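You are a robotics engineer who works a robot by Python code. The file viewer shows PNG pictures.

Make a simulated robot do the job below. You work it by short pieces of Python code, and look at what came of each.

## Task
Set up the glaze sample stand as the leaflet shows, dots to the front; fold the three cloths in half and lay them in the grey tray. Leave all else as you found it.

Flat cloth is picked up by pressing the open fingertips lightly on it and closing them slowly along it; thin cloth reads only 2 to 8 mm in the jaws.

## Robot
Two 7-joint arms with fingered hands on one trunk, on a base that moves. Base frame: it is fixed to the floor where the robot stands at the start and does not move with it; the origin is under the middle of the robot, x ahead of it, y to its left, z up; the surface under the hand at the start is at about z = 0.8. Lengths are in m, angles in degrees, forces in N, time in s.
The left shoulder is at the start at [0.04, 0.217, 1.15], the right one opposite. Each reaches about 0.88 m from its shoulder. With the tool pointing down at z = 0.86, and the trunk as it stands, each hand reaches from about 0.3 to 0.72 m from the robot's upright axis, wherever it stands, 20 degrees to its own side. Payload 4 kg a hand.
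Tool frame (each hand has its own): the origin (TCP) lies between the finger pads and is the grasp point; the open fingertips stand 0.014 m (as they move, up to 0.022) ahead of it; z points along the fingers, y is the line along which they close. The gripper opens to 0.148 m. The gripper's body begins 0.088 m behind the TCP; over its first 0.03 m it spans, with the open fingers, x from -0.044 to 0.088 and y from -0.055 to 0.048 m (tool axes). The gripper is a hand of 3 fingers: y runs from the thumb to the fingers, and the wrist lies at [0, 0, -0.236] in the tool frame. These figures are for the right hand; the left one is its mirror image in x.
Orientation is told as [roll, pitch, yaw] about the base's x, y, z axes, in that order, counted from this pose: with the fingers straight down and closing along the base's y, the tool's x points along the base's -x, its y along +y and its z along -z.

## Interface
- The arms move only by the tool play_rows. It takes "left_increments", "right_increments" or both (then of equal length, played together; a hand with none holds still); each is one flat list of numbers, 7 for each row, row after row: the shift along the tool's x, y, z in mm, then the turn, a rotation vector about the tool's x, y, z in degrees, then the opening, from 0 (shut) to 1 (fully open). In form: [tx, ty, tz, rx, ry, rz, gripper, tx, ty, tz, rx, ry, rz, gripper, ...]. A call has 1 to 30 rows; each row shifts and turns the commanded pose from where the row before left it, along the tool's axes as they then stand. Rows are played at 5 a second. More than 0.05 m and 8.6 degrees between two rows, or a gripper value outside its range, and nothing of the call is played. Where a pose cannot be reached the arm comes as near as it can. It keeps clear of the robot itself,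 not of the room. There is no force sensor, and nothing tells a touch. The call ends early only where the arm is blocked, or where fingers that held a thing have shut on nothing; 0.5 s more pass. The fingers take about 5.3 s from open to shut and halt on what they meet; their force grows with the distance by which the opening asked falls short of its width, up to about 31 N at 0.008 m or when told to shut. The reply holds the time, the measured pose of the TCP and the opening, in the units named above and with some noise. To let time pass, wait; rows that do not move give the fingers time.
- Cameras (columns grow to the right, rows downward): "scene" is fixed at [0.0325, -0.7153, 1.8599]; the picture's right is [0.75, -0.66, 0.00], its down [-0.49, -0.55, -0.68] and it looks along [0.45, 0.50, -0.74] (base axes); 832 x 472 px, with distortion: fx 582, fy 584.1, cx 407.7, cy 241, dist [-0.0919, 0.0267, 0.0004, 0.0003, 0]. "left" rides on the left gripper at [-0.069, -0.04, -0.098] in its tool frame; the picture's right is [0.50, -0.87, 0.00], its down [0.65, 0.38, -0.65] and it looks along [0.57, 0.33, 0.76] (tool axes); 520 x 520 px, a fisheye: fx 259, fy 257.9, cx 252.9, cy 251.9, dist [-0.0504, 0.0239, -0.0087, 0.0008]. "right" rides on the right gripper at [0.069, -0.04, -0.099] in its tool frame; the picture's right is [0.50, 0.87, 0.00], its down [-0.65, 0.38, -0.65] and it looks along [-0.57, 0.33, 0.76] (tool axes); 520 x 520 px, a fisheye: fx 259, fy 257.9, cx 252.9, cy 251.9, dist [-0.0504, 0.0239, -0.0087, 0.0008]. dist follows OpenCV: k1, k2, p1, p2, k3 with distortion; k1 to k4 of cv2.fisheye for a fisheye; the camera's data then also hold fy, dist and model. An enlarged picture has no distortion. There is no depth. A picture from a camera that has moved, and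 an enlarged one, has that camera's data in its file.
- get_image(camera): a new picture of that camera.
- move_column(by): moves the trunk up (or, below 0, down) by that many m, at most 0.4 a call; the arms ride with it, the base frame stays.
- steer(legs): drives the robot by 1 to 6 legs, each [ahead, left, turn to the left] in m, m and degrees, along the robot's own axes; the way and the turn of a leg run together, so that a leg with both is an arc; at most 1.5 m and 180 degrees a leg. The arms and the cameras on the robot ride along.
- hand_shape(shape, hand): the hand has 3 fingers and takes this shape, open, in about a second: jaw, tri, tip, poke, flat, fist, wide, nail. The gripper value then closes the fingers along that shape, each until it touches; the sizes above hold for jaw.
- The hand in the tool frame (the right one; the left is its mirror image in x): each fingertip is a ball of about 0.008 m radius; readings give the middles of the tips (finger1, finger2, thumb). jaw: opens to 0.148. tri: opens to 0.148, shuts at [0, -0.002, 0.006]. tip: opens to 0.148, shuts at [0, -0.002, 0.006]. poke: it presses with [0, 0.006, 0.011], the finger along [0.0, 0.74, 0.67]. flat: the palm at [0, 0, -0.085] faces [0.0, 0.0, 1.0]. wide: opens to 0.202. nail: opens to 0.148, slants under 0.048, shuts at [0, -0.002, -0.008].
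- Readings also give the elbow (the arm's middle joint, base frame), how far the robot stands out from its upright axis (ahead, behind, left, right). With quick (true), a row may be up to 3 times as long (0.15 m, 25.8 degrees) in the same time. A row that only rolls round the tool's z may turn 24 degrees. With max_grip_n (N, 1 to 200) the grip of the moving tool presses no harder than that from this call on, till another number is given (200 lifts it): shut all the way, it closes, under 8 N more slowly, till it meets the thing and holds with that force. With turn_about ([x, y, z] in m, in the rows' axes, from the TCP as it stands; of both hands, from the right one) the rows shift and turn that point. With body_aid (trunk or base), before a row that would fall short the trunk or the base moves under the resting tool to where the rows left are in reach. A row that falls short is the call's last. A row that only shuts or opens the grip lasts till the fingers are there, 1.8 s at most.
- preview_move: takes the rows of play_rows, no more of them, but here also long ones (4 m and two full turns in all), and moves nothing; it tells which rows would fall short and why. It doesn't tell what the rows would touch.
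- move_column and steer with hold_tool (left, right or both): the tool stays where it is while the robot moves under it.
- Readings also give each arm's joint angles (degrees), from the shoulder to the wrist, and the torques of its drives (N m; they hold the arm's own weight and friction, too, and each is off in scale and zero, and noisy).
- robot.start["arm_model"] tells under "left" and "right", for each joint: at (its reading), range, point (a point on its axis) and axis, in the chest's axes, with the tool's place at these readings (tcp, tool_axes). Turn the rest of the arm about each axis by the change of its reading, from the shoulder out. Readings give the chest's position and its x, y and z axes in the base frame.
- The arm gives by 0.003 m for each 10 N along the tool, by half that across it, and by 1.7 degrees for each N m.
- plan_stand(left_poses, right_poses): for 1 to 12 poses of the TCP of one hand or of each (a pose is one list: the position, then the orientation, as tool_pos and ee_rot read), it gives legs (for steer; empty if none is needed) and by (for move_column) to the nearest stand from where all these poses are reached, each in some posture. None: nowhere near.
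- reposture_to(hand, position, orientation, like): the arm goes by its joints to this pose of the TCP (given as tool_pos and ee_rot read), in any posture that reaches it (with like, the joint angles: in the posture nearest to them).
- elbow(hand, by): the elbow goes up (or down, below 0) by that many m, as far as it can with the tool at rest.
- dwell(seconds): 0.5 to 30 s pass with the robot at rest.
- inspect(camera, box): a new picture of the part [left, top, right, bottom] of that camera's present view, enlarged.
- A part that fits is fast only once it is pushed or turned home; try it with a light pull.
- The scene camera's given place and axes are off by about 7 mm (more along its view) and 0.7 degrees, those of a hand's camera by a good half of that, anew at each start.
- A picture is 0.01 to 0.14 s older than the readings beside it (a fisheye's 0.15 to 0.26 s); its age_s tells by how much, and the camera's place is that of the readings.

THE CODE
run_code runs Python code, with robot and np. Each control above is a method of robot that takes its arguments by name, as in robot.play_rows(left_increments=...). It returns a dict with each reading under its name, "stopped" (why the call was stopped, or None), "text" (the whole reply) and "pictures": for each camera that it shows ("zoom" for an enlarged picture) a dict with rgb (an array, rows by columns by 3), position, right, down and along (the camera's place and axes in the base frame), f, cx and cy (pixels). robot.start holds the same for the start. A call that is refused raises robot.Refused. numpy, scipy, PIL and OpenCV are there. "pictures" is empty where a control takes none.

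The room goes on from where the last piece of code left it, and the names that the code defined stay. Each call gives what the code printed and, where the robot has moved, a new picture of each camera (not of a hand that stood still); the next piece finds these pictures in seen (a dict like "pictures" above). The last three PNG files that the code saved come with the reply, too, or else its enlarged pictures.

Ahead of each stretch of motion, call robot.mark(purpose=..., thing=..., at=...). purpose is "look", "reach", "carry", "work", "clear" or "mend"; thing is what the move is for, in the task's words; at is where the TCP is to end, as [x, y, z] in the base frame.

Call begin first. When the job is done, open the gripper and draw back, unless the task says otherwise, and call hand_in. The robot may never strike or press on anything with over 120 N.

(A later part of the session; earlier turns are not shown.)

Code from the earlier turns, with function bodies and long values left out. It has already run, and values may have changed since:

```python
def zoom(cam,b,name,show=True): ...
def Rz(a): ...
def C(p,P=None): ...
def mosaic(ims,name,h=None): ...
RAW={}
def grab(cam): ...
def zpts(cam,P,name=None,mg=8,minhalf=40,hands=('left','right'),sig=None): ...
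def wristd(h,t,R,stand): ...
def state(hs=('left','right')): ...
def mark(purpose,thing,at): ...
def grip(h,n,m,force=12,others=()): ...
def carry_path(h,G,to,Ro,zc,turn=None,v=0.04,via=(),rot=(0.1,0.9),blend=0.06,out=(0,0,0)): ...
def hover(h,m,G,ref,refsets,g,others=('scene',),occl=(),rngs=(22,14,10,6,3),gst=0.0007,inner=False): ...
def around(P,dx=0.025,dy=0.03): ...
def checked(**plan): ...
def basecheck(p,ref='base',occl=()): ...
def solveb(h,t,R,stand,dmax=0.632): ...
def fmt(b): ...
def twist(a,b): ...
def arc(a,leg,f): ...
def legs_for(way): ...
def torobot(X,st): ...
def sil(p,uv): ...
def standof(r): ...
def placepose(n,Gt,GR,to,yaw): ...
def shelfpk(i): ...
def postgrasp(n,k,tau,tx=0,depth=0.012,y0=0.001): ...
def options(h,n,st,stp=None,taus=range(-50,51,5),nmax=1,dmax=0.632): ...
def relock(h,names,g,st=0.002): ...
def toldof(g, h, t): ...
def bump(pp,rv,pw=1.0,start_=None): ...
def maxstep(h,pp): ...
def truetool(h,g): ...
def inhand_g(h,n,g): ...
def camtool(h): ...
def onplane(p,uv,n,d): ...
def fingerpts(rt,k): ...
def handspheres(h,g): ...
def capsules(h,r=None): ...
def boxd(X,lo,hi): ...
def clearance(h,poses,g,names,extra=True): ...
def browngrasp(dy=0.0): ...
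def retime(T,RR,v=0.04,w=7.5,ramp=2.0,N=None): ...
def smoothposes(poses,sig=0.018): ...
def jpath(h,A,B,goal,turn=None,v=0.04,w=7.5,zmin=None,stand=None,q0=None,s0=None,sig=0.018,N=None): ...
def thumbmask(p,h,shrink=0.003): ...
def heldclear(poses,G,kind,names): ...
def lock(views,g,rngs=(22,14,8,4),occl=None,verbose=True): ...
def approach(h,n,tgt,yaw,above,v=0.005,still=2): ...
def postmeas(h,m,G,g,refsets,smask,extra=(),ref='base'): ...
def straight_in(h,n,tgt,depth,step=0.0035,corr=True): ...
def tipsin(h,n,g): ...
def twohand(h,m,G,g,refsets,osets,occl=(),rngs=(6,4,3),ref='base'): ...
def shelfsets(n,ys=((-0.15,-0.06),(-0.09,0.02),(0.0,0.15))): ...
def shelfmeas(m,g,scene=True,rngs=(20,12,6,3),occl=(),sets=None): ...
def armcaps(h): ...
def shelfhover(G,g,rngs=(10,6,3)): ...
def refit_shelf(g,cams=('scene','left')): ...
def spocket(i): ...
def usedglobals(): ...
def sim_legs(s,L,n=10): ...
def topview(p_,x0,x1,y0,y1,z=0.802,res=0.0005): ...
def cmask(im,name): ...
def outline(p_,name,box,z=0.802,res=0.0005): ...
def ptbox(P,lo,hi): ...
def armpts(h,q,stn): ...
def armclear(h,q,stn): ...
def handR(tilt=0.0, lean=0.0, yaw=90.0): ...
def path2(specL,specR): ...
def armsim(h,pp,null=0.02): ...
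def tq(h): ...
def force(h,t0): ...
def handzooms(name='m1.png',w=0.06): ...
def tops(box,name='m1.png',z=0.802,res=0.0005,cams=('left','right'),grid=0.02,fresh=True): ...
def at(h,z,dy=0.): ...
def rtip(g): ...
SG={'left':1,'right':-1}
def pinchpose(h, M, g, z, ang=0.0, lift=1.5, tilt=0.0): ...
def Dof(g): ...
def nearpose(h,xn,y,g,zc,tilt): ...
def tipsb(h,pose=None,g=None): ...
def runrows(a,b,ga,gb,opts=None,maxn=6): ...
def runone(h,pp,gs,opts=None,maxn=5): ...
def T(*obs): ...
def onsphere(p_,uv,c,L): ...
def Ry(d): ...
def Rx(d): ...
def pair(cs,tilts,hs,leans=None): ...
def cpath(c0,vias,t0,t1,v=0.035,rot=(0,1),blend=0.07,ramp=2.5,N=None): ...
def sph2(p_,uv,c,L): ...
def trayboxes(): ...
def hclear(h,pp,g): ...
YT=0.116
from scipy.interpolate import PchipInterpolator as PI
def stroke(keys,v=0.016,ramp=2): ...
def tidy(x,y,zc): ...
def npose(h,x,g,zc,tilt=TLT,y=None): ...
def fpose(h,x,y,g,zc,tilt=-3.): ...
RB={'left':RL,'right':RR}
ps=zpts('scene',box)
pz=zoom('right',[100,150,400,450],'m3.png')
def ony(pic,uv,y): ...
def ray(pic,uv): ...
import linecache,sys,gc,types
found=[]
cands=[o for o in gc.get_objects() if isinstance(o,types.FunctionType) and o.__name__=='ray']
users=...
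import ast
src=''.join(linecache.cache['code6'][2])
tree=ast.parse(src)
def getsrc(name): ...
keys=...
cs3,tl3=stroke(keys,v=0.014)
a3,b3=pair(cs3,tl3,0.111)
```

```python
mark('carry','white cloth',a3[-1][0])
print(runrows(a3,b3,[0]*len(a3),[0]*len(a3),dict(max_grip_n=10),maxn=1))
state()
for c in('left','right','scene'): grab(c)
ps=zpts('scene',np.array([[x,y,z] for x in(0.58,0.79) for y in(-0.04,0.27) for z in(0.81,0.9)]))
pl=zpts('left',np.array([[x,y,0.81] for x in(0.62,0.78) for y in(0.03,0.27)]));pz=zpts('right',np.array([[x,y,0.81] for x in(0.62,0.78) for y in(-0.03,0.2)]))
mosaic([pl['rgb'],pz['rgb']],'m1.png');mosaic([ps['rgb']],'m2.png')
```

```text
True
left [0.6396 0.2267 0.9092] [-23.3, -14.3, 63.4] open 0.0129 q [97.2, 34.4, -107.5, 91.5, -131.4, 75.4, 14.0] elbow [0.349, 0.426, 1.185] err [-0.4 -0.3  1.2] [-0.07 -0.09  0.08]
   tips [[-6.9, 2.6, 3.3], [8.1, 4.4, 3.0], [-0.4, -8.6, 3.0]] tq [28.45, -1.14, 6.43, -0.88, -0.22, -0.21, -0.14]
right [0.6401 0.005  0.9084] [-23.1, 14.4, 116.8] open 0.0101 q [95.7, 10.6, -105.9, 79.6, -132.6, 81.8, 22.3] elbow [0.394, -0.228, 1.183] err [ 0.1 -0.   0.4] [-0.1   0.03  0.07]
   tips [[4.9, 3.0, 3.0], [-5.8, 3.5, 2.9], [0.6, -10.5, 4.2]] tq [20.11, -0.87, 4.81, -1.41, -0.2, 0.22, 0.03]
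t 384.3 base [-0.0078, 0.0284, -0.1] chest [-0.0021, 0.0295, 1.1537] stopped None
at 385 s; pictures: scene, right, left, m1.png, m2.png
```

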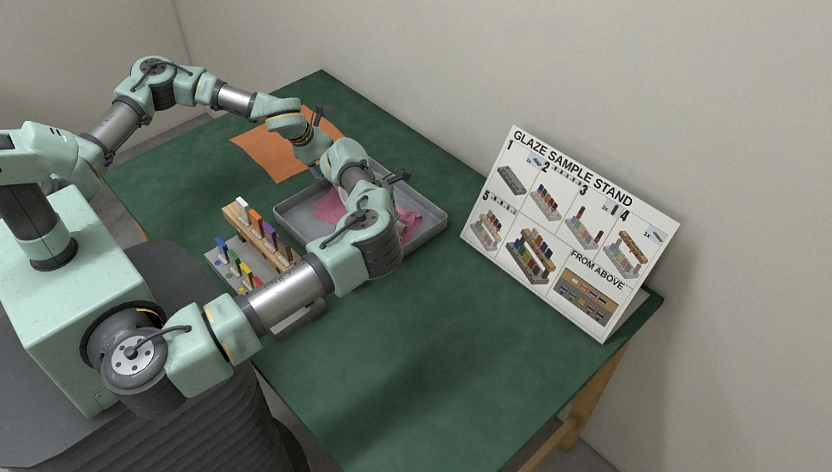

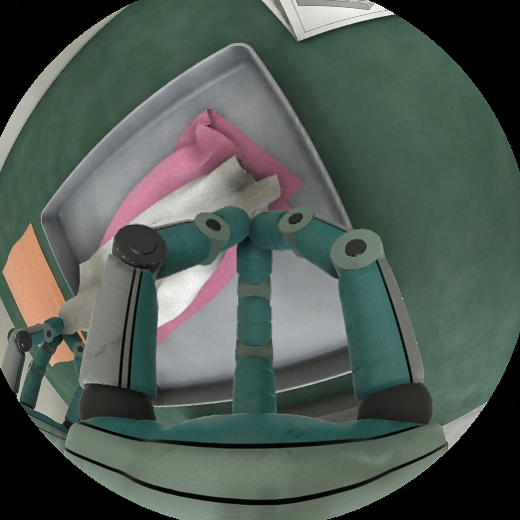

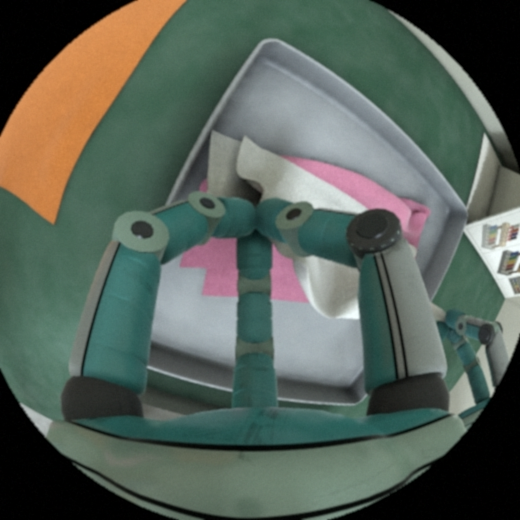

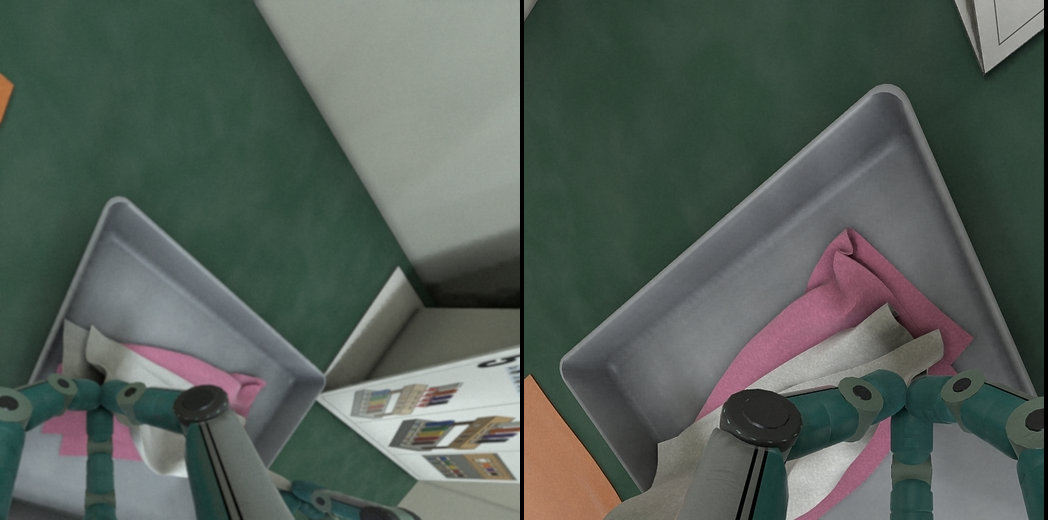

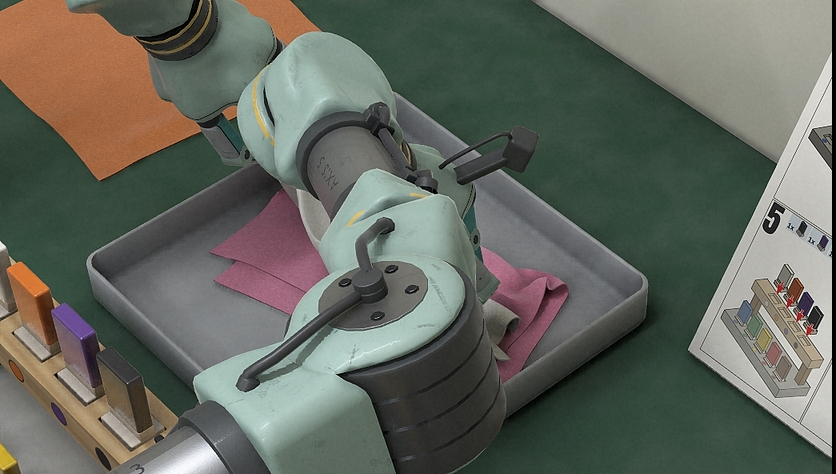

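```python
keys=[(0.640,YT,0.908,26),(0.616,YT,0.897,22),(0.593,YT,0.878,17),(0.572,YT,0.853,13),(0.557,YT,0.832,10)]
cs4,tl4=stroke(keys,v=0.014);a4,b4=pair(cs4,tl4,np.linspace(0.111,0.1125,len(cs4)))
for h,pp in(('left',a4),('right',b4)): print(h,armsim(h,pp,0.0),hclear(h,pp,0))
mark('carry','white cloth',a4[-1][0])
print(runrows(a4,b4,[0]*len(a4),[0]*len(a4),dict(max_grip_n=10),maxn=1))
state()
tops((0.47,0.80,-0.06,0.29),'m2.png',z=0.812)
```

```text
left (np.float64(0.082), array([0.35 , 0.431, 1.154])) {'near': 22, 'left': 5, 'floor': 11}
right (np.float64(0.082), array([ 0.396, -0.232,  1.141])) {'near': 22, 'right': 7, 'floor': 11}
True
left [0.5567 0.2277 0.8326] [-9.1, -6.6, 60.8] open 0.0129 q [92.9, 35.4, -110.8, 95.4, -123.1, 78.5, 11.9] elbow [0.347, 0.433, 1.159] err [-0.3 -0.8  0.6] [-0.27 -0.16  0.13]
   tips [[-6.9, 2.6, 3.3], [7.8, 3.9, 2.9], [-0.4, -8.6, 3.0]] tq [26.47, -1.1, 6.98, 0.27, -0.12, -0.23, -0.11]
right [0.557  0.0036 0.8326] [-8.9, 6.8, 119.6] open 0.0101 q [89.9, 11.8, -106.3, 84.0, -125.0, 85.3, 20.6] elbow [0.394, -0.236, 1.144] err [0.  0.1 0.6] [ 0.   -0.08  0.25]
   tips [[4.9, 3.0, 3.0], [-5.8, 3.5, 2.9], [0.6, -10.5, 4.2]] tq [18.38, -1.96, 4.53, -1.14, -0.01, 0.4, 0.05]
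t 387.3 base [-0.0078, 0.0284, -0.1] chest [-0.0023, 0.0295, 1.1529] stopped None
at 387 s; pictures: scene, right, left, m2.png
```

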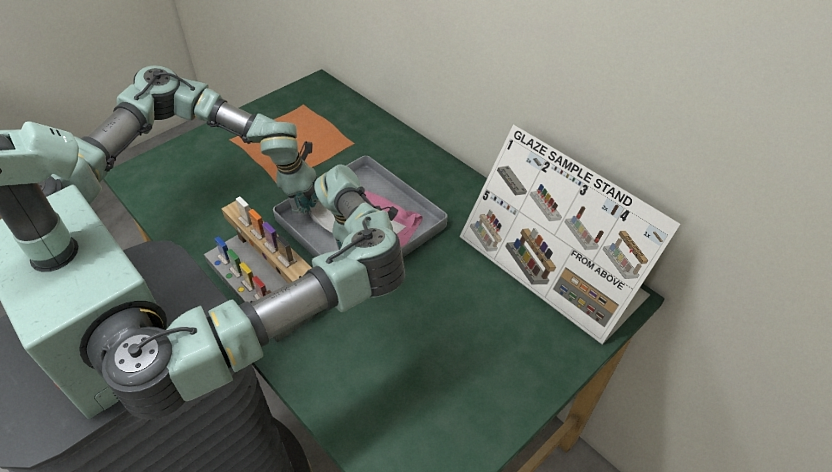

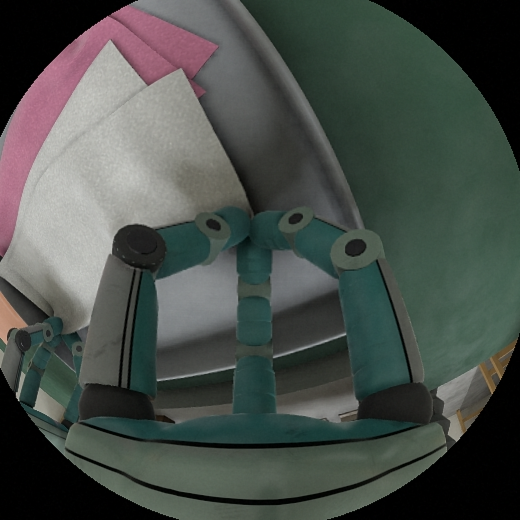

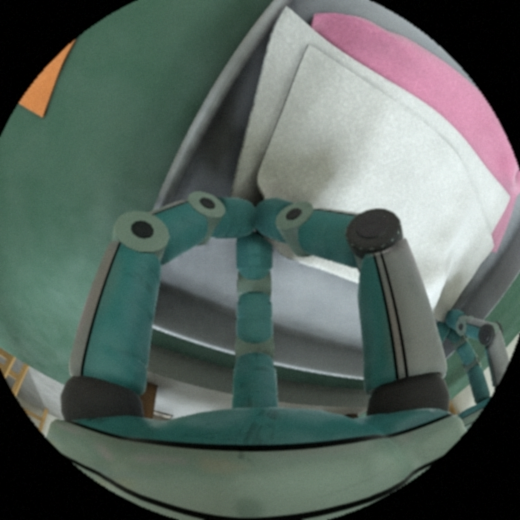

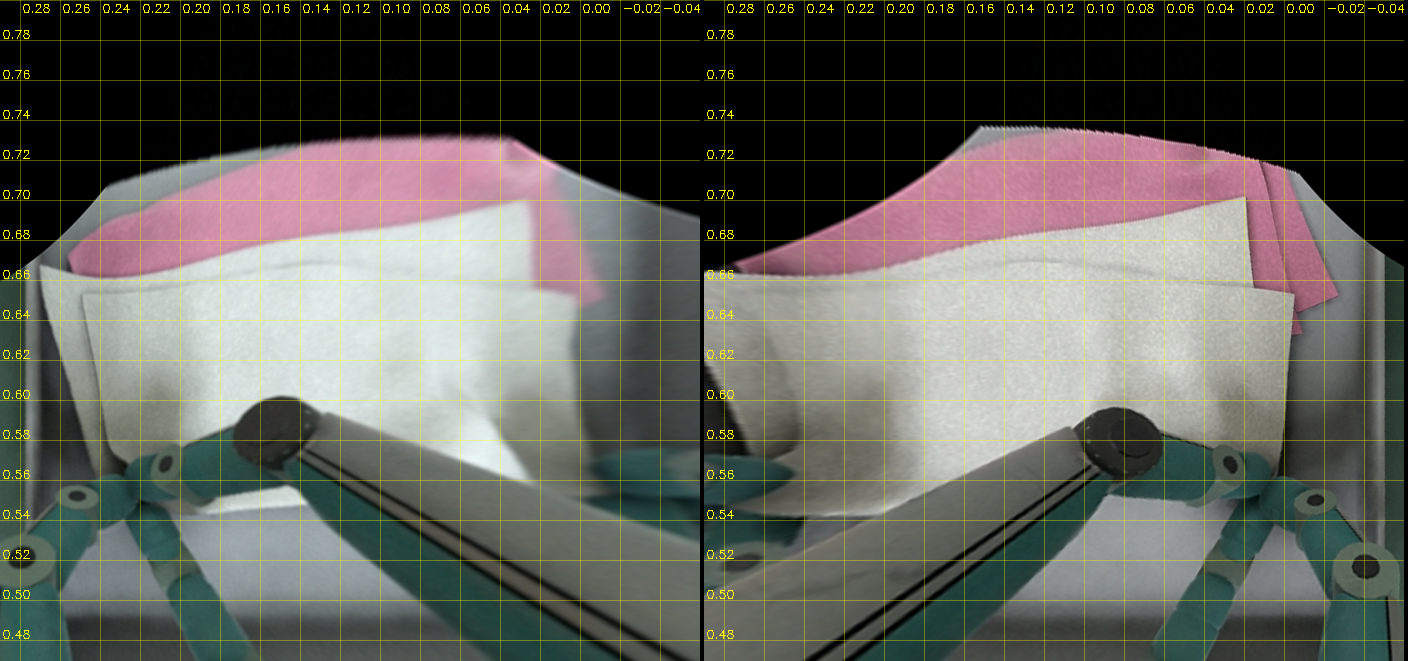

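```python
def pairy(K,hs):
    out=[]
    hs=np.broadcast_to(hs,len(K))
    for h in('left','right'):
        out.append([(np.array(k[:3])+Rz(np.radians(k[4]))@np.array([0,SG[h]*s,0]),Rz(np.radians(k[4]))@Ry(-k[3])@RB[h]) for k,s in zip(K,hs)])
    return out
def strokey(keys,v=0.016,ramp=2):
    K=np.array(keys,float);s=np.r_[0,np.cumsum(np.linalg.norm(np.diff(K[:,:3],axis=0),axis=1))];F=PI(s,K)
    n=int(np.ceil(s[-1]/v))+ramp;w=np.minimum(1,np.minimum(np.arange(n)+1,n-np.arange(n))/(ramp+1));return F(np.cumsum(w)/w.sum()*s[-1])
print(Rz(np.radians(8)).round(3),Ry(-10).round(3))
keys=[(0.557,YT,0.832,10,0),(0.574,0.117,0.857,13,1),(0.604,0.120,0.892,19,3),(0.645,0.127,0.930,27,6),(0.685,0.134,0.948,33,8),(0.702,0.137,0.940,35,8),(0.697,0.136,0.925,34,8),(0.667,0.132,0.912,29,8),(0.642,0.129,0.897,24,8)]
K=strokey(keys,v=0.014);a5,b5=pairy(K,0.1115)
for h,pp in(('left',a5),('right',b5)): print(h,armsim(h,pp,0.0),hclear(h,pp,0))
print(len(K))
keys2=[(0.642,0.129,0.897,24,8),(0.618,0.126,0.876,19,8),(0.60,0.124,0.853,15,8),(0.5895,0.123,0.835,12,8)]
K2=strokey(keys2,v=0.014);a6,b6=pairy(K2,0.1115)
for h,pp in(('left',a6),('right',b6)): print(h,hclear(h,pp,0),pp[-1][0])
```

```text
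[[ 0.99  -0.139  0.   ]
 [ 0.139  0.99   0.   ]
 [ 0.     0.     1.   ]] [[ 0.985 -0.    -0.174]
 [ 0.     1.    -0.   ]
 [ 0.174  0.     0.985]]
left (np.float64(0.084), array([0.352, 0.424, 1.183])) {'near': 26, 'left': 7, 'floor': 15}
right (np.float64(0.084), array([ 0.398, -0.212,  1.164])) {'near': 26, 'right': 9, 'floor': 15}
22
left {'left': 2, 'floor': 14} [0.574  0.2334 0.835 ]
right {'right': 16, 'floor': 14} [0.605  0.0126 0.835 ]
at 387 s; pictures: none, as the robot has not moved
```

```python
mark('mend','white cloth',a5[-1][0])
print(runrows(a5,b5,[0]*len(a5),[0]*len(a5),dict(max_grip_n=10),maxn=1))
state()
tops((0.52,0.80,-0.06,0.29),'m2.png',z=0.815)
pl=zoom('left',[150,60,430,340],'m3');pl['cam']='left';pz=zoom('right',[80,60,360,340],'m3');pz['cam']='right'
mosaic([pl['rgb'],pz['rgb']],'m1.png')
```

```text
True
left [0.6266 0.2393 0.8972] [-21.6, -13.4, 70.8] open 0.0129 q [96.9, 34.5, -108.5, 92.5, -132.9, 79.4, 20.7] elbow [0.349, 0.427, 1.182] err [ 0.1 -0.1  0.2] [-0.1  -0.23 -0.11]
   tips [[-6.9, 2.6, 3.3], [7.7, 5.2, 1.8], [-0.4, -8.6, 3.0]] tq [28.6, -1.8, 6.36, -0.9, -0.29, -0.18, -0.21]
right [0.6567 0.0187 0.8964] [-21.0, 13.2, 125.2] open 0.0101 q [93.5, 8.6, -104.5, 71.5, -126.9, 77.3, 9.4] elbow [0.396, -0.215, 1.169] err [-0.8  0.1 -0.6] [-0.02  0.4  -0.03]
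   tips [[4.9, 3.0, 3.0], [-5.8, 3.5, 2.9], [0.6, -10.5, 4.2]] tq [19.89, -1.46, 4.93, -1.7, -0.03, 0.28, 0.0]
t 392.3 base [-0.0078, 0.0284, -0.1] chest [-0.002, 0.0294, 1.1529] stopped None
m3 1.16 times; it has an f, cx and cy of its own (520, 520, 3)
m3 1.17 times; it has an f, cx and cy of its own (520, 520, 3)
at 392 s; pictures: scene, right, left, m2.png, m3.png, m1.png
```

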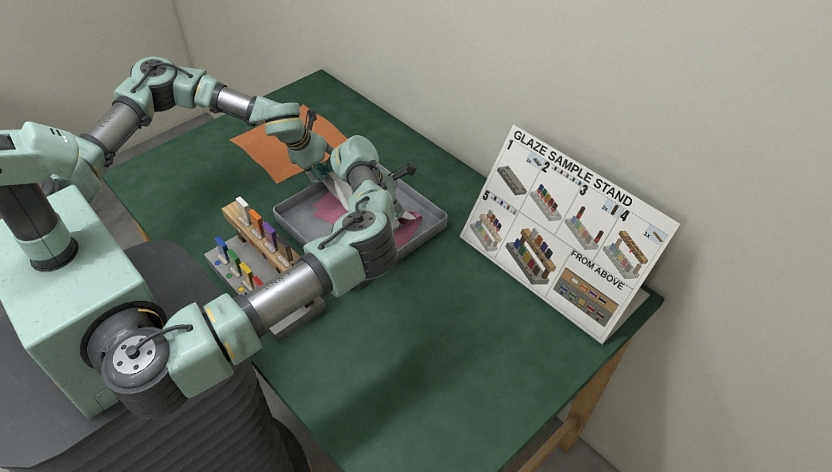

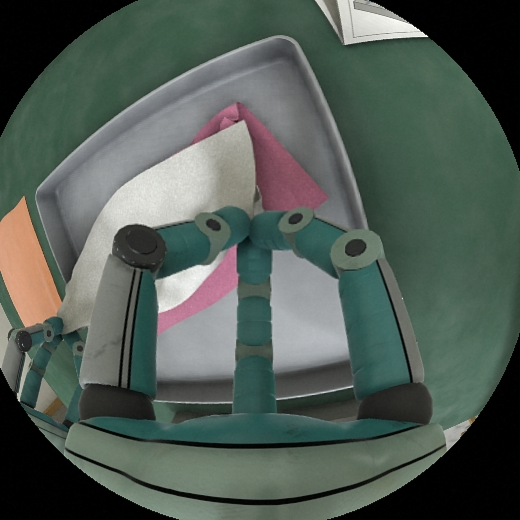

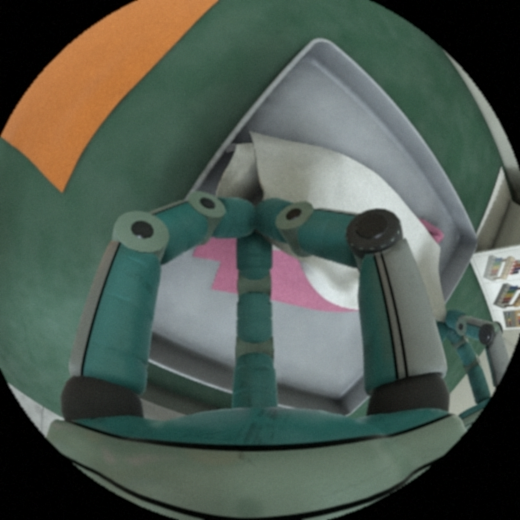

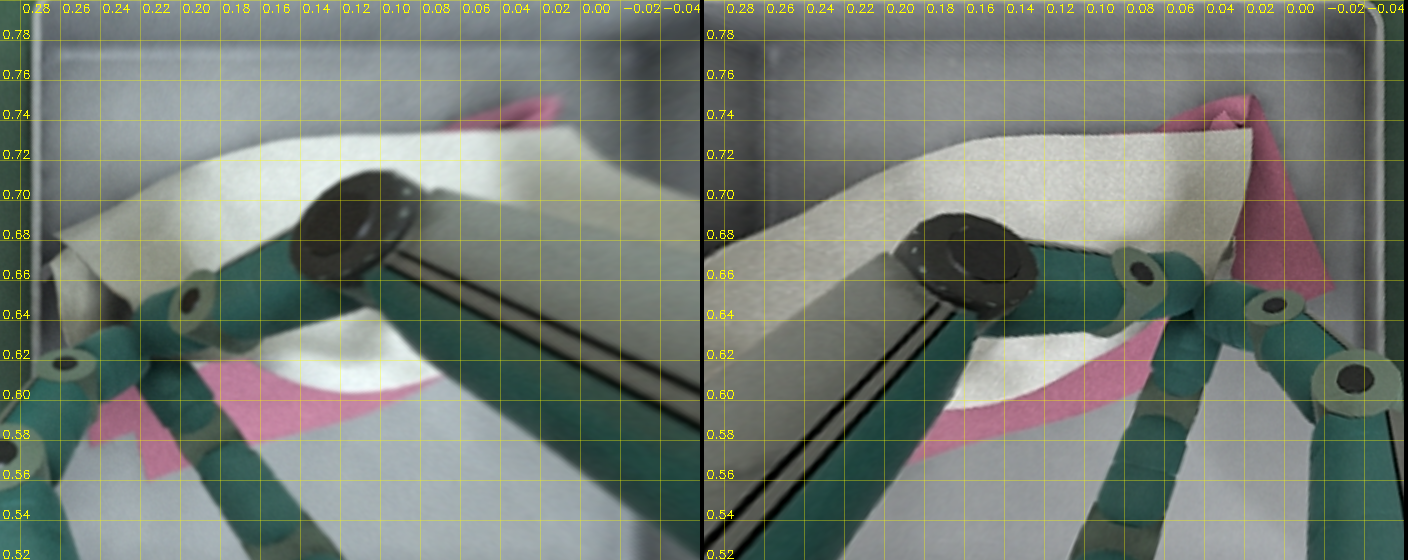

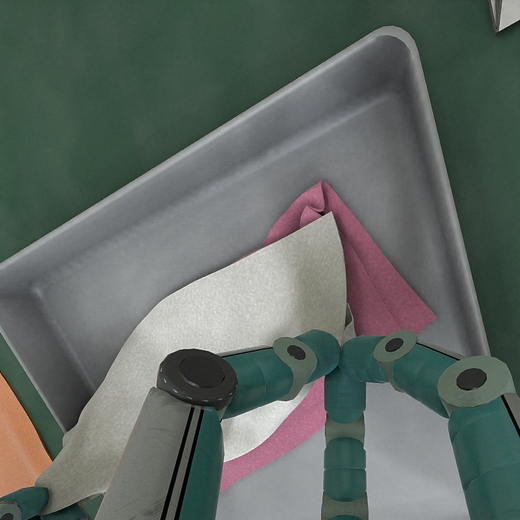

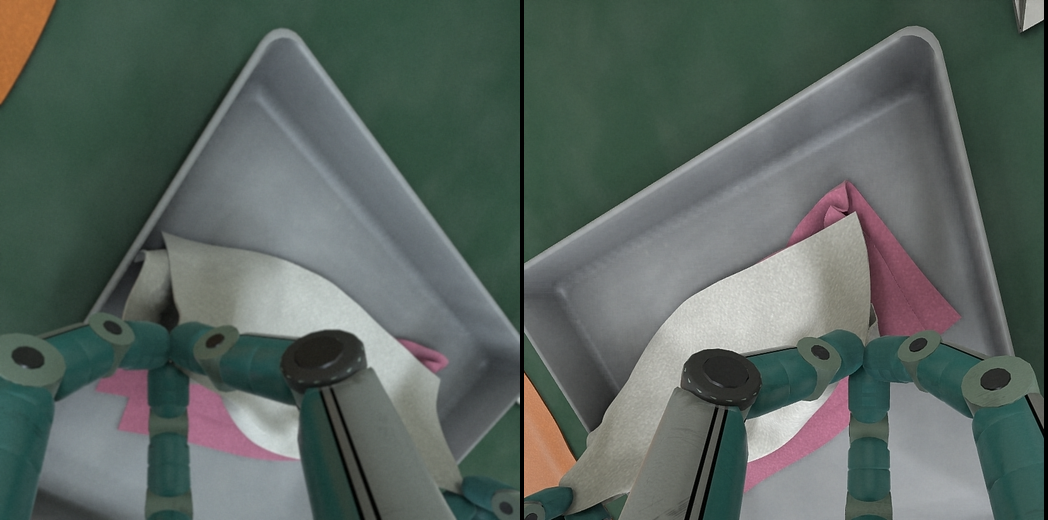

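```python
keys2=[(0.642,0.129,0.897,24,8),(0.620,0.126,0.877,19,8),(0.603,0.123,0.854,15,8),(0.593,0.1215,0.837,12,8)]
K2=strokey(keys2,v=0.013);a6,b6=pairy(K2,0.1115)
for h,pp in(('left',a6),('right',b6)): print(h,hclear(h,pp,0),pp[-1][0])
mark('mend','white cloth',a6[-1][0])
print(runrows(a6,b6,[0]*len(a6),[0]*len(a6),dict(max_grip_n=10),maxn=1))
state()
tops((0.52,0.80,-0.06,0.29),'m2.png',z=0.815)
```

```text
left {'left': 5, 'floor': 16} [0.5775 0.2319 0.837 ]
right {'right': 16, 'floor': 16} [0.6085 0.0111 0.837 ]
True
left [0.5775 0.2307 0.8376] [-10.8, -7.4, 68.8] open 0.0129 q [92.5, 33.9, -109.7, 91.7, -124.7, 79.9, 17.5] elbow [0.352, 0.424, 1.158] err [ 0.  -1.2  0.6] [-0.39 -0.08 -0.09]
   tips [[-6.9, 2.6, 3.3], [7.3, 3.8, 3.4], [-0.4, -8.6, 3.0]] tq [27.01, -0.29, 6.43, -0.29, -0.12, -0.24, -0.17]
right [0.6083 0.0104 0.8365] [-10.4, 7.9, 127.1] open 0.0101 q [89.3, 8.3, -106.0, 70.9, -121.0, 81.1, 4.9] elbow [0.3959, -0.214, 1.141] err [-0.2 -0.7 -0.5] [-0.24  0.05 -0.06]
   tips [[4.9, 3.0, 3.0], [-5.8, 3.5, 2.9], [0.6, -10.5, 4.2]] tq [18.86, -1.82, 4.15, -1.35, 0.02, 0.29, 0.04]
t 394.6 base [-0.0078, 0.0284, -0.1] chest [-0.0021, 0.0295, 1.1533] stopped None
at 395 s; pictures: scene, right, left, m2.png
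```

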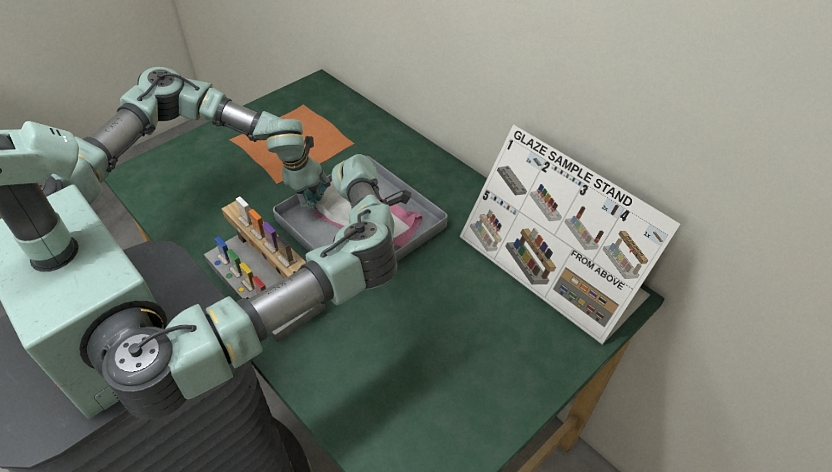

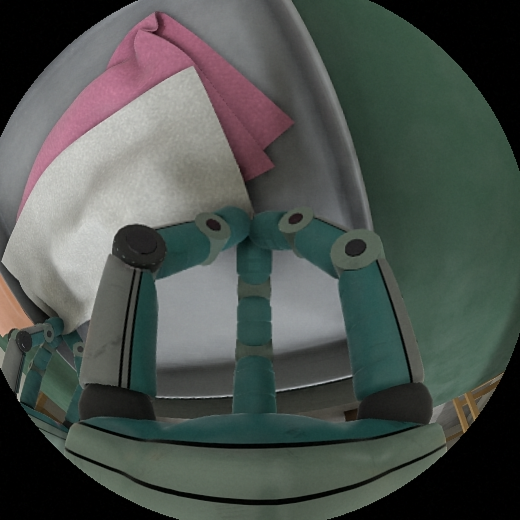

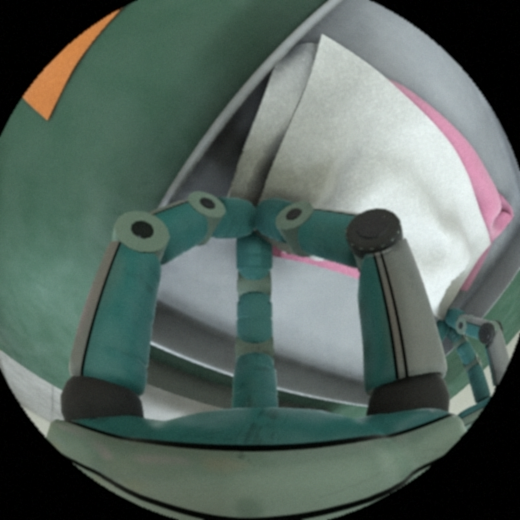

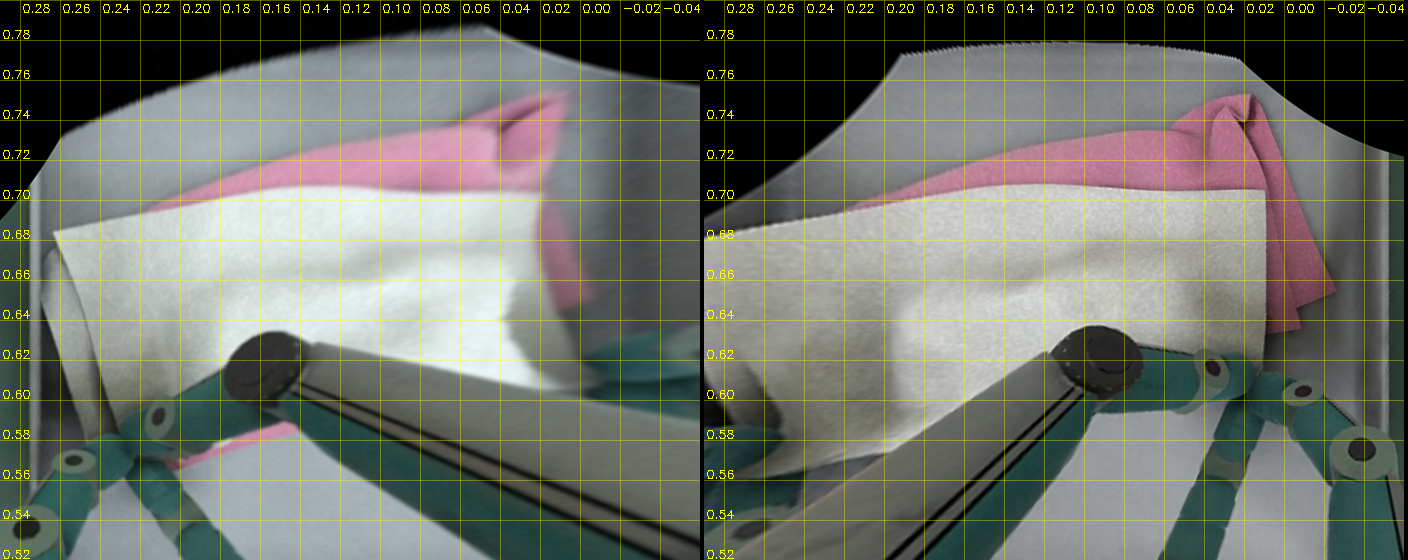

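```python
for c in('left','right','scene'): grab(c)
ps=zpts('scene',np.array([[x,y,0.815] for x in(0.58,0.74) for y in(-0.02,0.10)]))
pl=zoom('left',[200,20,400,220],'m3');pl['cam']='left';pz=zoom('right',[110,40,310,240],'m3');pz['cam']='right'
mosaic([pl['rgb'],pz['rgb']],'m1.png');mosaic([ps['rgb']],'m2.png')
pl2=zoom('left',[400,150,520,340],'m3');pz2=zoom('right',[0,170,130,350],'m3')
mosaic([pl2['rgb'],pz2['rgb']],'m3.png')
```

```text
m3 1.28 times; it has an f, cx and cy of its own (520, 520, 3)
m3 1.52 times; it has an f, cx and cy of its own (520, 520, 3)
m3 0.47 times; it has an f, cx and cy of its own (520, 520, 3)
m3 1.58 times; it has an f, cx and cy of its own (520, 520, 3)
at 395 s; pictures: m1.png, m2.png, m3.png
```

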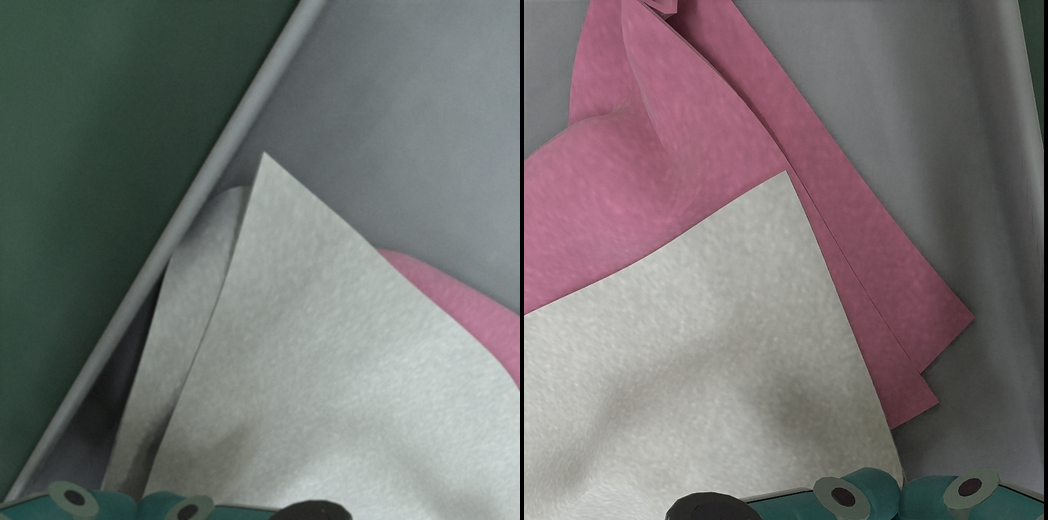

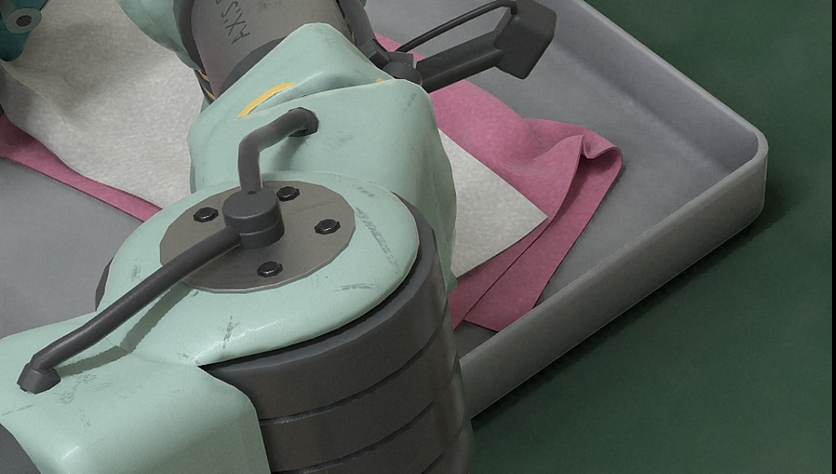

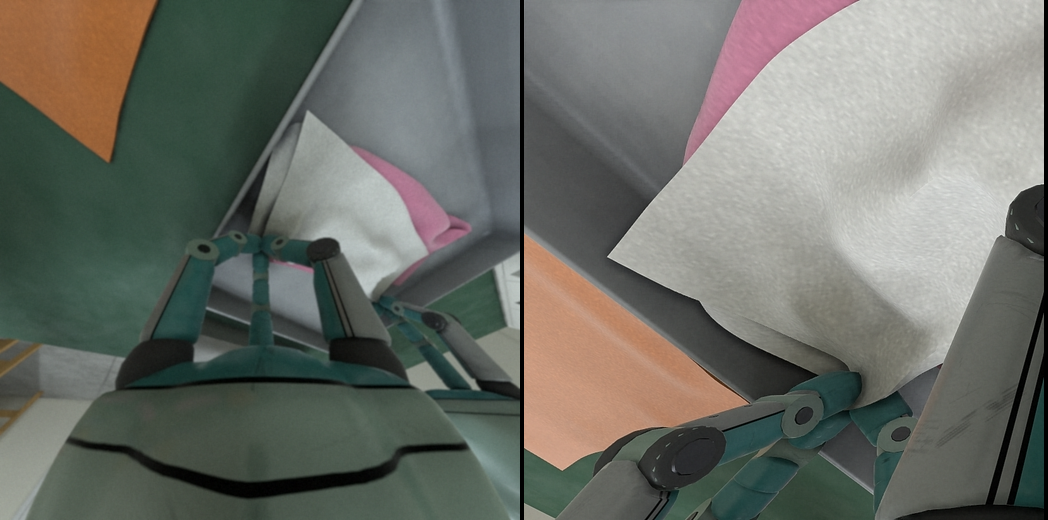

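```python
K3=[(0.589,0.1208,0.8355,11.6,8),(0.583,0.120,0.834,11.2,8),(0.579,0.1195,0.833,11,8)]
a7,b7=pairy(K3,0.1115)
for h,pp in(('left',a7),('right',b7)): print(h,hclear(h,pp,0),pp[-1][0])
mark('work','white cloth',a7[-1][0])
print(runrows(a7,b7,[0]*len(a7),[0]*len(a7),dict(max_grip_n=10),maxn=1))
state()
tops((0.52,0.80,-0.06,0.29),'m2.png',z=0.815)
```

```text
left {'left': 5, 'floor': 12} [0.5635 0.2299 0.833 ]
right {'right': 12, 'floor': 12} [0.5945 0.0091 0.833 ]
True
left [0.5635 0.2292 0.8334] [-10.0, -7.0, 68.7] open 0.0129 q [92.3, 34.6, -110.0, 94.3, -125.3, 80.4, 19.1] elbow [0.35, 0.428, 1.157] err [ 0.  -0.7  0.4] [-0.34 -0.18 -0.08]
   tips [[-6.9, 2.6, 3.3], [8.6, 4.9, 3.4], [-0.4, -8.6, 3.0]] tq [27.25, -0.49, 6.52, 0.69, -0.16, -0.06, -0.07]
right [0.5943 0.0091 0.833 ] [-9.7, 7.4, 127.2] open 0.0101 q [89.3, 9.4, -106.2, 74.3, -121.5, 81.6, 6.9] elbow [0.396, -0.22, 1.1411] err [-0.2  0.   0. ] [-0.12 -0.09 -0.05]
   tips [[4.9, 3.0, 3.0], [-5.8, 3.5, 2.9], [0.6, -10.5, 4.2]] tq [18.93, -1.08, 3.68, -0.8, -0.18, 0.34, 0.08]
t 395.6 base [-0.0078, 0.0284, -0.1] chest [-0.0022, 0.0295, 1.1533] stopped None
at 396 s; pictures: scene, right, left, m2.png
```

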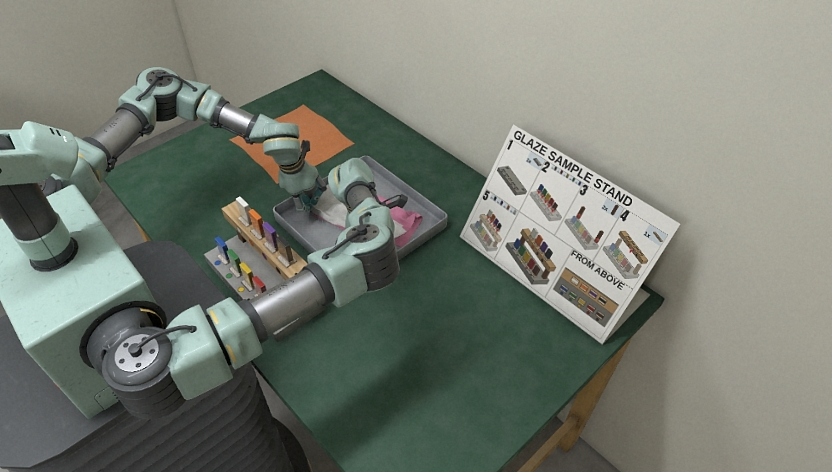

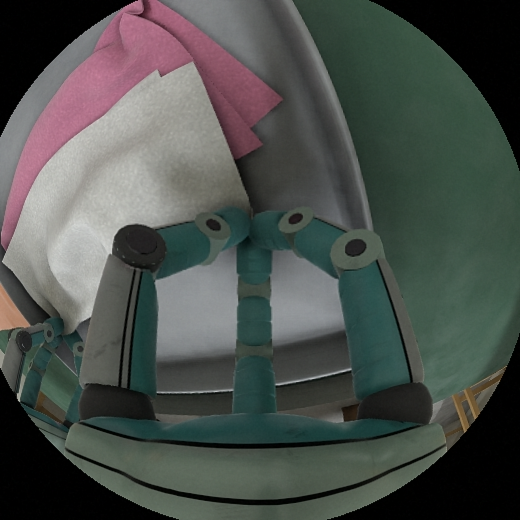

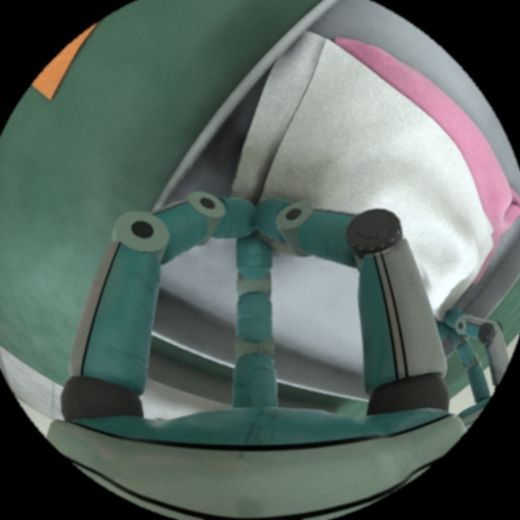

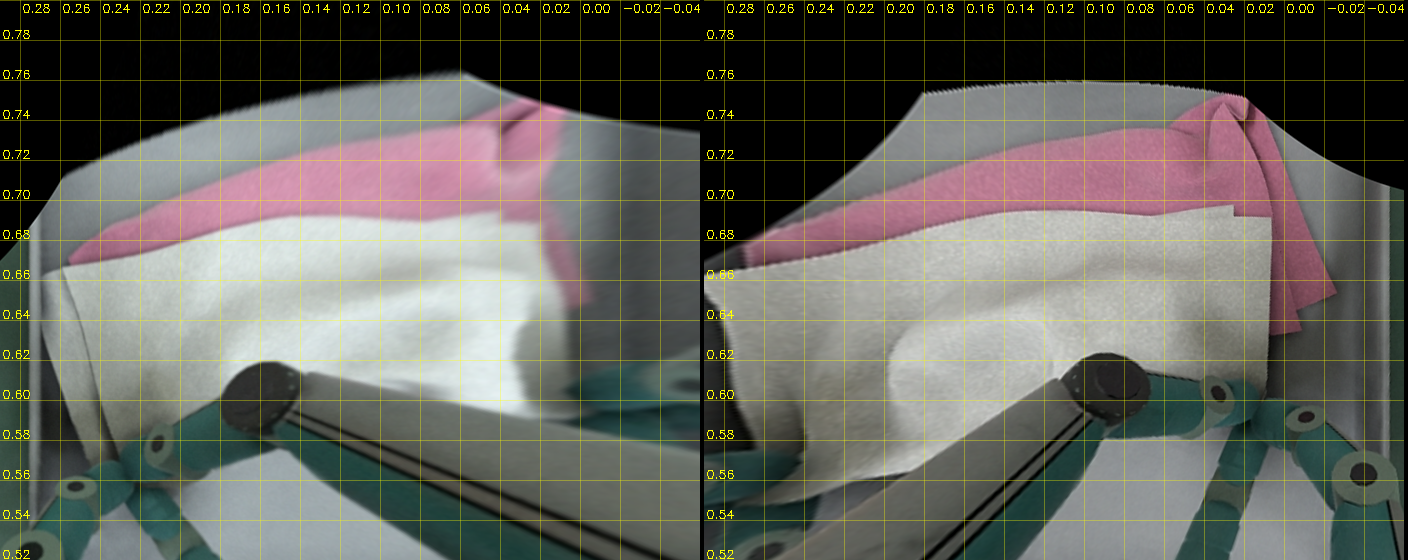

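```python
K4=[(0.578,0.1190,0.833,11,8),(0.575,0.1180,0.833,11,8),(0.572,0.1170,0.8335,11,8),(0.570,0.1165,0.836,11,8),(0.568,0.116,0.843,11,8),(0.567,0.116,0.855,11,8),(0.567,0.116,0.873,11,7),(0.569,0.117,0.897,11,6),(0.572,0.119,0.922,11,4),(0.576,0.122,0.943,11,2),(0.579,0.124,0.955,11,1)]
hs=[0.1110,0.110,0.109,0.109,0.109,0.109,0.110,0.111,0.112,0.113,0.114]
gs=[0.10,0.13,0.16,0.17,0.17,0.17,0.18,0.2,0.22,0.24,0.25]
a8,b8=pairy(K4,hs)
for h,pp in(('left',a8),('right',b8)):
    print(h,armsim(h,pp,0.0),[hclear(h,[p],g) for p,g in zip(pp,gs)][:7])
```

```text
left (np.float64(0.079), array([0.34 , 0.433, 1.227])) [{'near': 27, 'left': 1, 'floor': 11}, {'near': 24, 'left': 2, 'floor': 10}, {'near': 21, 'left': 3, 'floor': 10}, {'near': 20, 'left': 4, 'floor': 13}, {'near': 23, 'left': 9, 'floor': 20}, {'near': 29, 'left': 19}, {}]
right (np.float64(0.104), array([ 0.391, -0.224,  1.22 ])) [{'right': 8, 'floor': 11}, {'right': 7, 'floor': 10}, {'right': 5, 'floor': 10}, {'right': 6, 'floor': 13}, {'right': 10, 'floor': 20}, {'right': 20}, {}]
at 396 s; pictures: none, as the robot has not moved
```

```python
K4=[(x,y-0.0015,z,t,p) for x,y,z,t,p in K4];hs=[0.1102,0.1093,0.1085,0.1085,0.1085,0.109,0.110,0.111,0.112,0.113,0.114]
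a8,b8=pairy(K4,hs)
mark('clear','white cloth',a8[-1][0])
print(runrows(a8,b8,gs,gs,dict(max_grip_n=10),maxn=1))
state()
tops((0.47,0.80,-0.06,0.29),'m2.png',z=0.815)
ps=zpts('scene',np.array([[x,y,0.815] for x in(0.48,0.79) for y in(-0.05,0.28)]));mosaic([ps['rgb']],'m1.png')
```

```text
True
left [0.5768 0.2361 0.9554] [-10.0, -7.2, 61.7] open 0.0371 q [105.4, 36.0, -108.0, 93.1, -115.7, 89.2, 1.7] elbow [0.336, 0.436, 1.228] err [-0.2 -0.4  0.4] [-0.18 -0.24 -0.08]
   tips [[-22.7, 13.8, 5.5], [23.8, 13.5, 5.7], [-0.4, -25.6, 6.4]] tq [27.34, -2.27, 7.07, -1.47, -0.13, -0.21, -0.13]
right [0.5805 0.0084 0.9548] [-9.7, 7.4, 120.3] open 0.0357 q [102.1, 10.7, -103.5, 79.9, -116.1, 93.0, 10.0] elbow [0.389, -0.228, 1.224] err [-0.5 -0.1 -0.2] [-0.13 -0.07  0.05]
   tips [[23.9, 12.9, 5.7], [-23.2, 12.7, 6.1], [-0.5, -25.7, 6.4]] tq [19.12, -1.05, 4.15, -2.18, -0.07, 0.33, 0.02]
t 398.4 base [-0.0078, 0.0284, -0.1] chest [-0.0023, 0.0295, 1.1533] stopped None
at 398 s; pictures: scene, right, left, m2.png, m1.png
```

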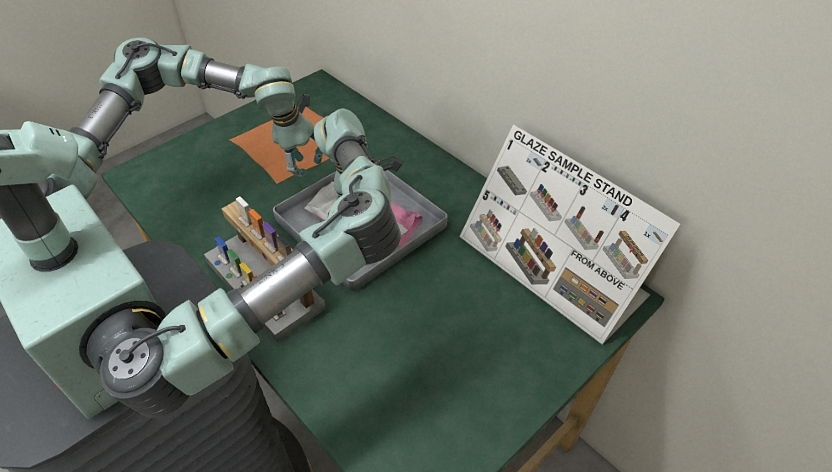

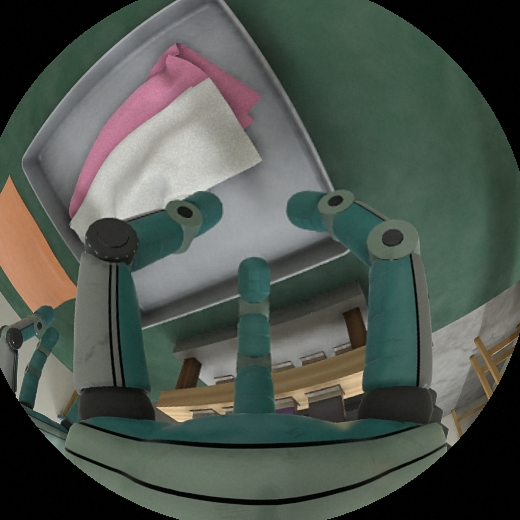

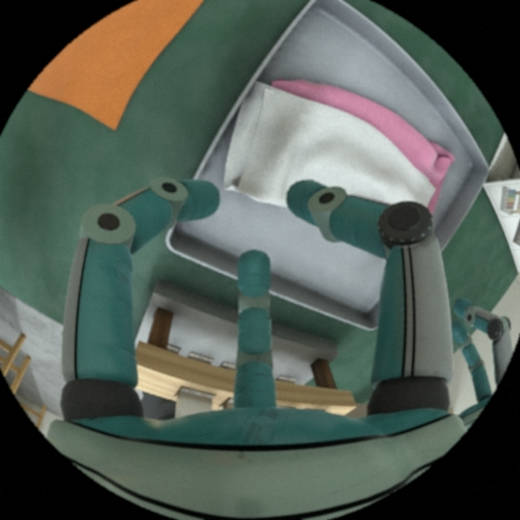

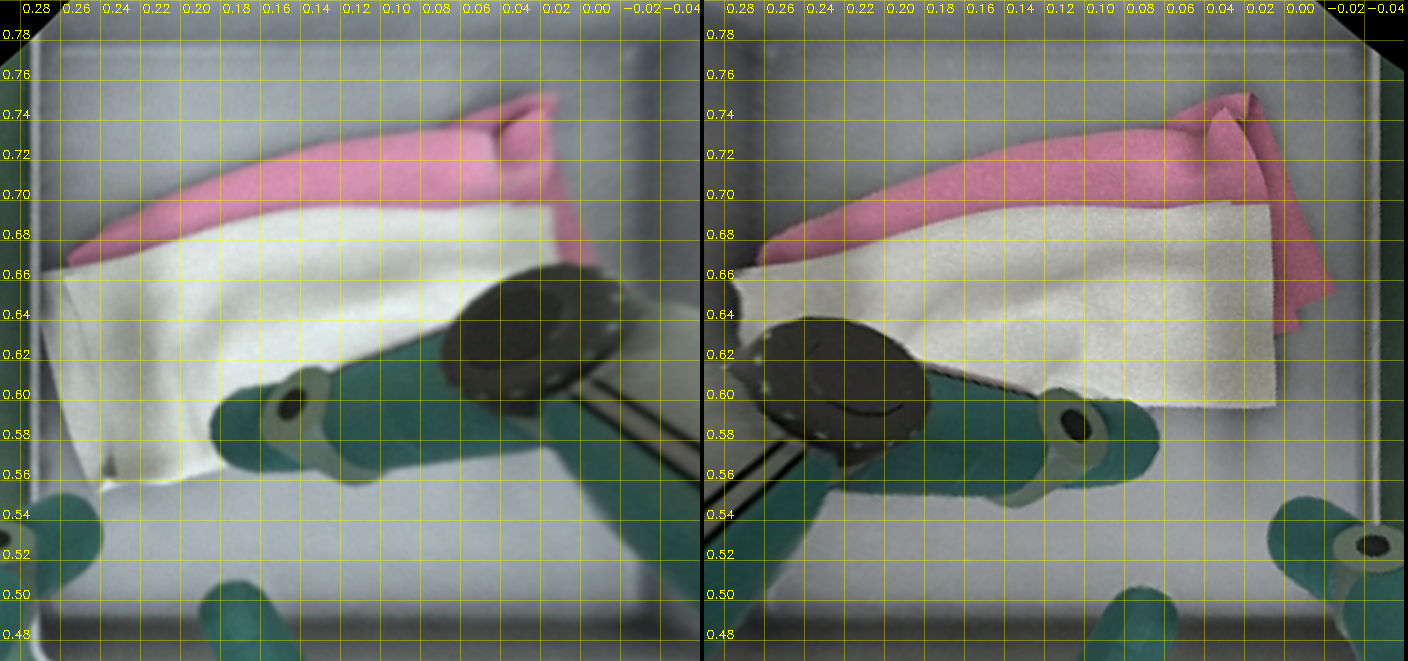

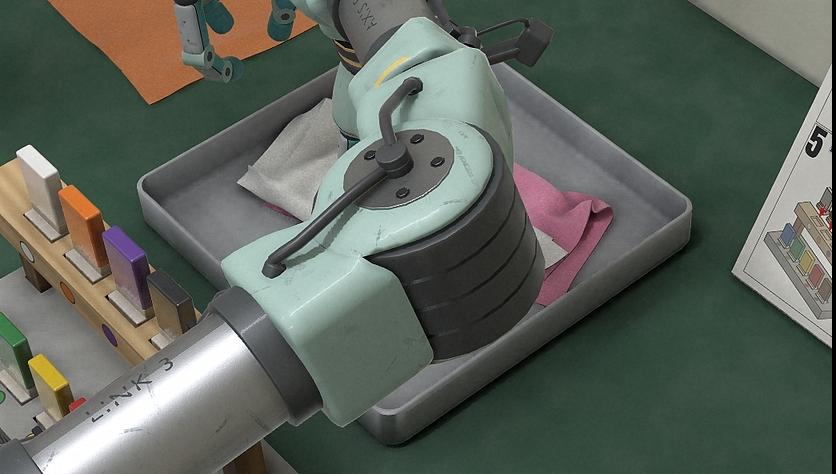

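```python
for c in('left','right','scene'): grab(c)
pzr=zpts('right',np.array([[x,y,0.815] for x in(0.57,0.72) for y in(-0.01,0.12)]))
pzl=zpts('left',np.array([[x,y,0.815] for x in(0.54,0.69) for y in(0.15,0.28)]))
pzr2=zpts('right',np.array([[x,y,0.815] for x in(0.55,0.72) for y in(0.08,0.27)]))
pzl2=zpts('left',np.array([[x,y,0.815] for x in(0.57,0.72) for y in(0.0,0.2)]))
def enh(im,lo=110,hi=235):
    return np.clip((im.astype(float)-lo)/(hi-lo)*255,0,255).astype(np.uint8)
mosaic([enh(pzl['rgb']),enh(pzr['rgb'])],'m1.png');mosaic([enh(pzl2['rgb']),enh(pzr2['rgb'])],'m2.png')
ps=zpts('scene',np.array([[x,y,0.815] for x in(0.53,0.70) for y in(0.17,0.28)]));mosaic([ps['rgb']],'m3.png')
```

```text
at 398 s; pictures: m1.png, m2.png, m3.png
```

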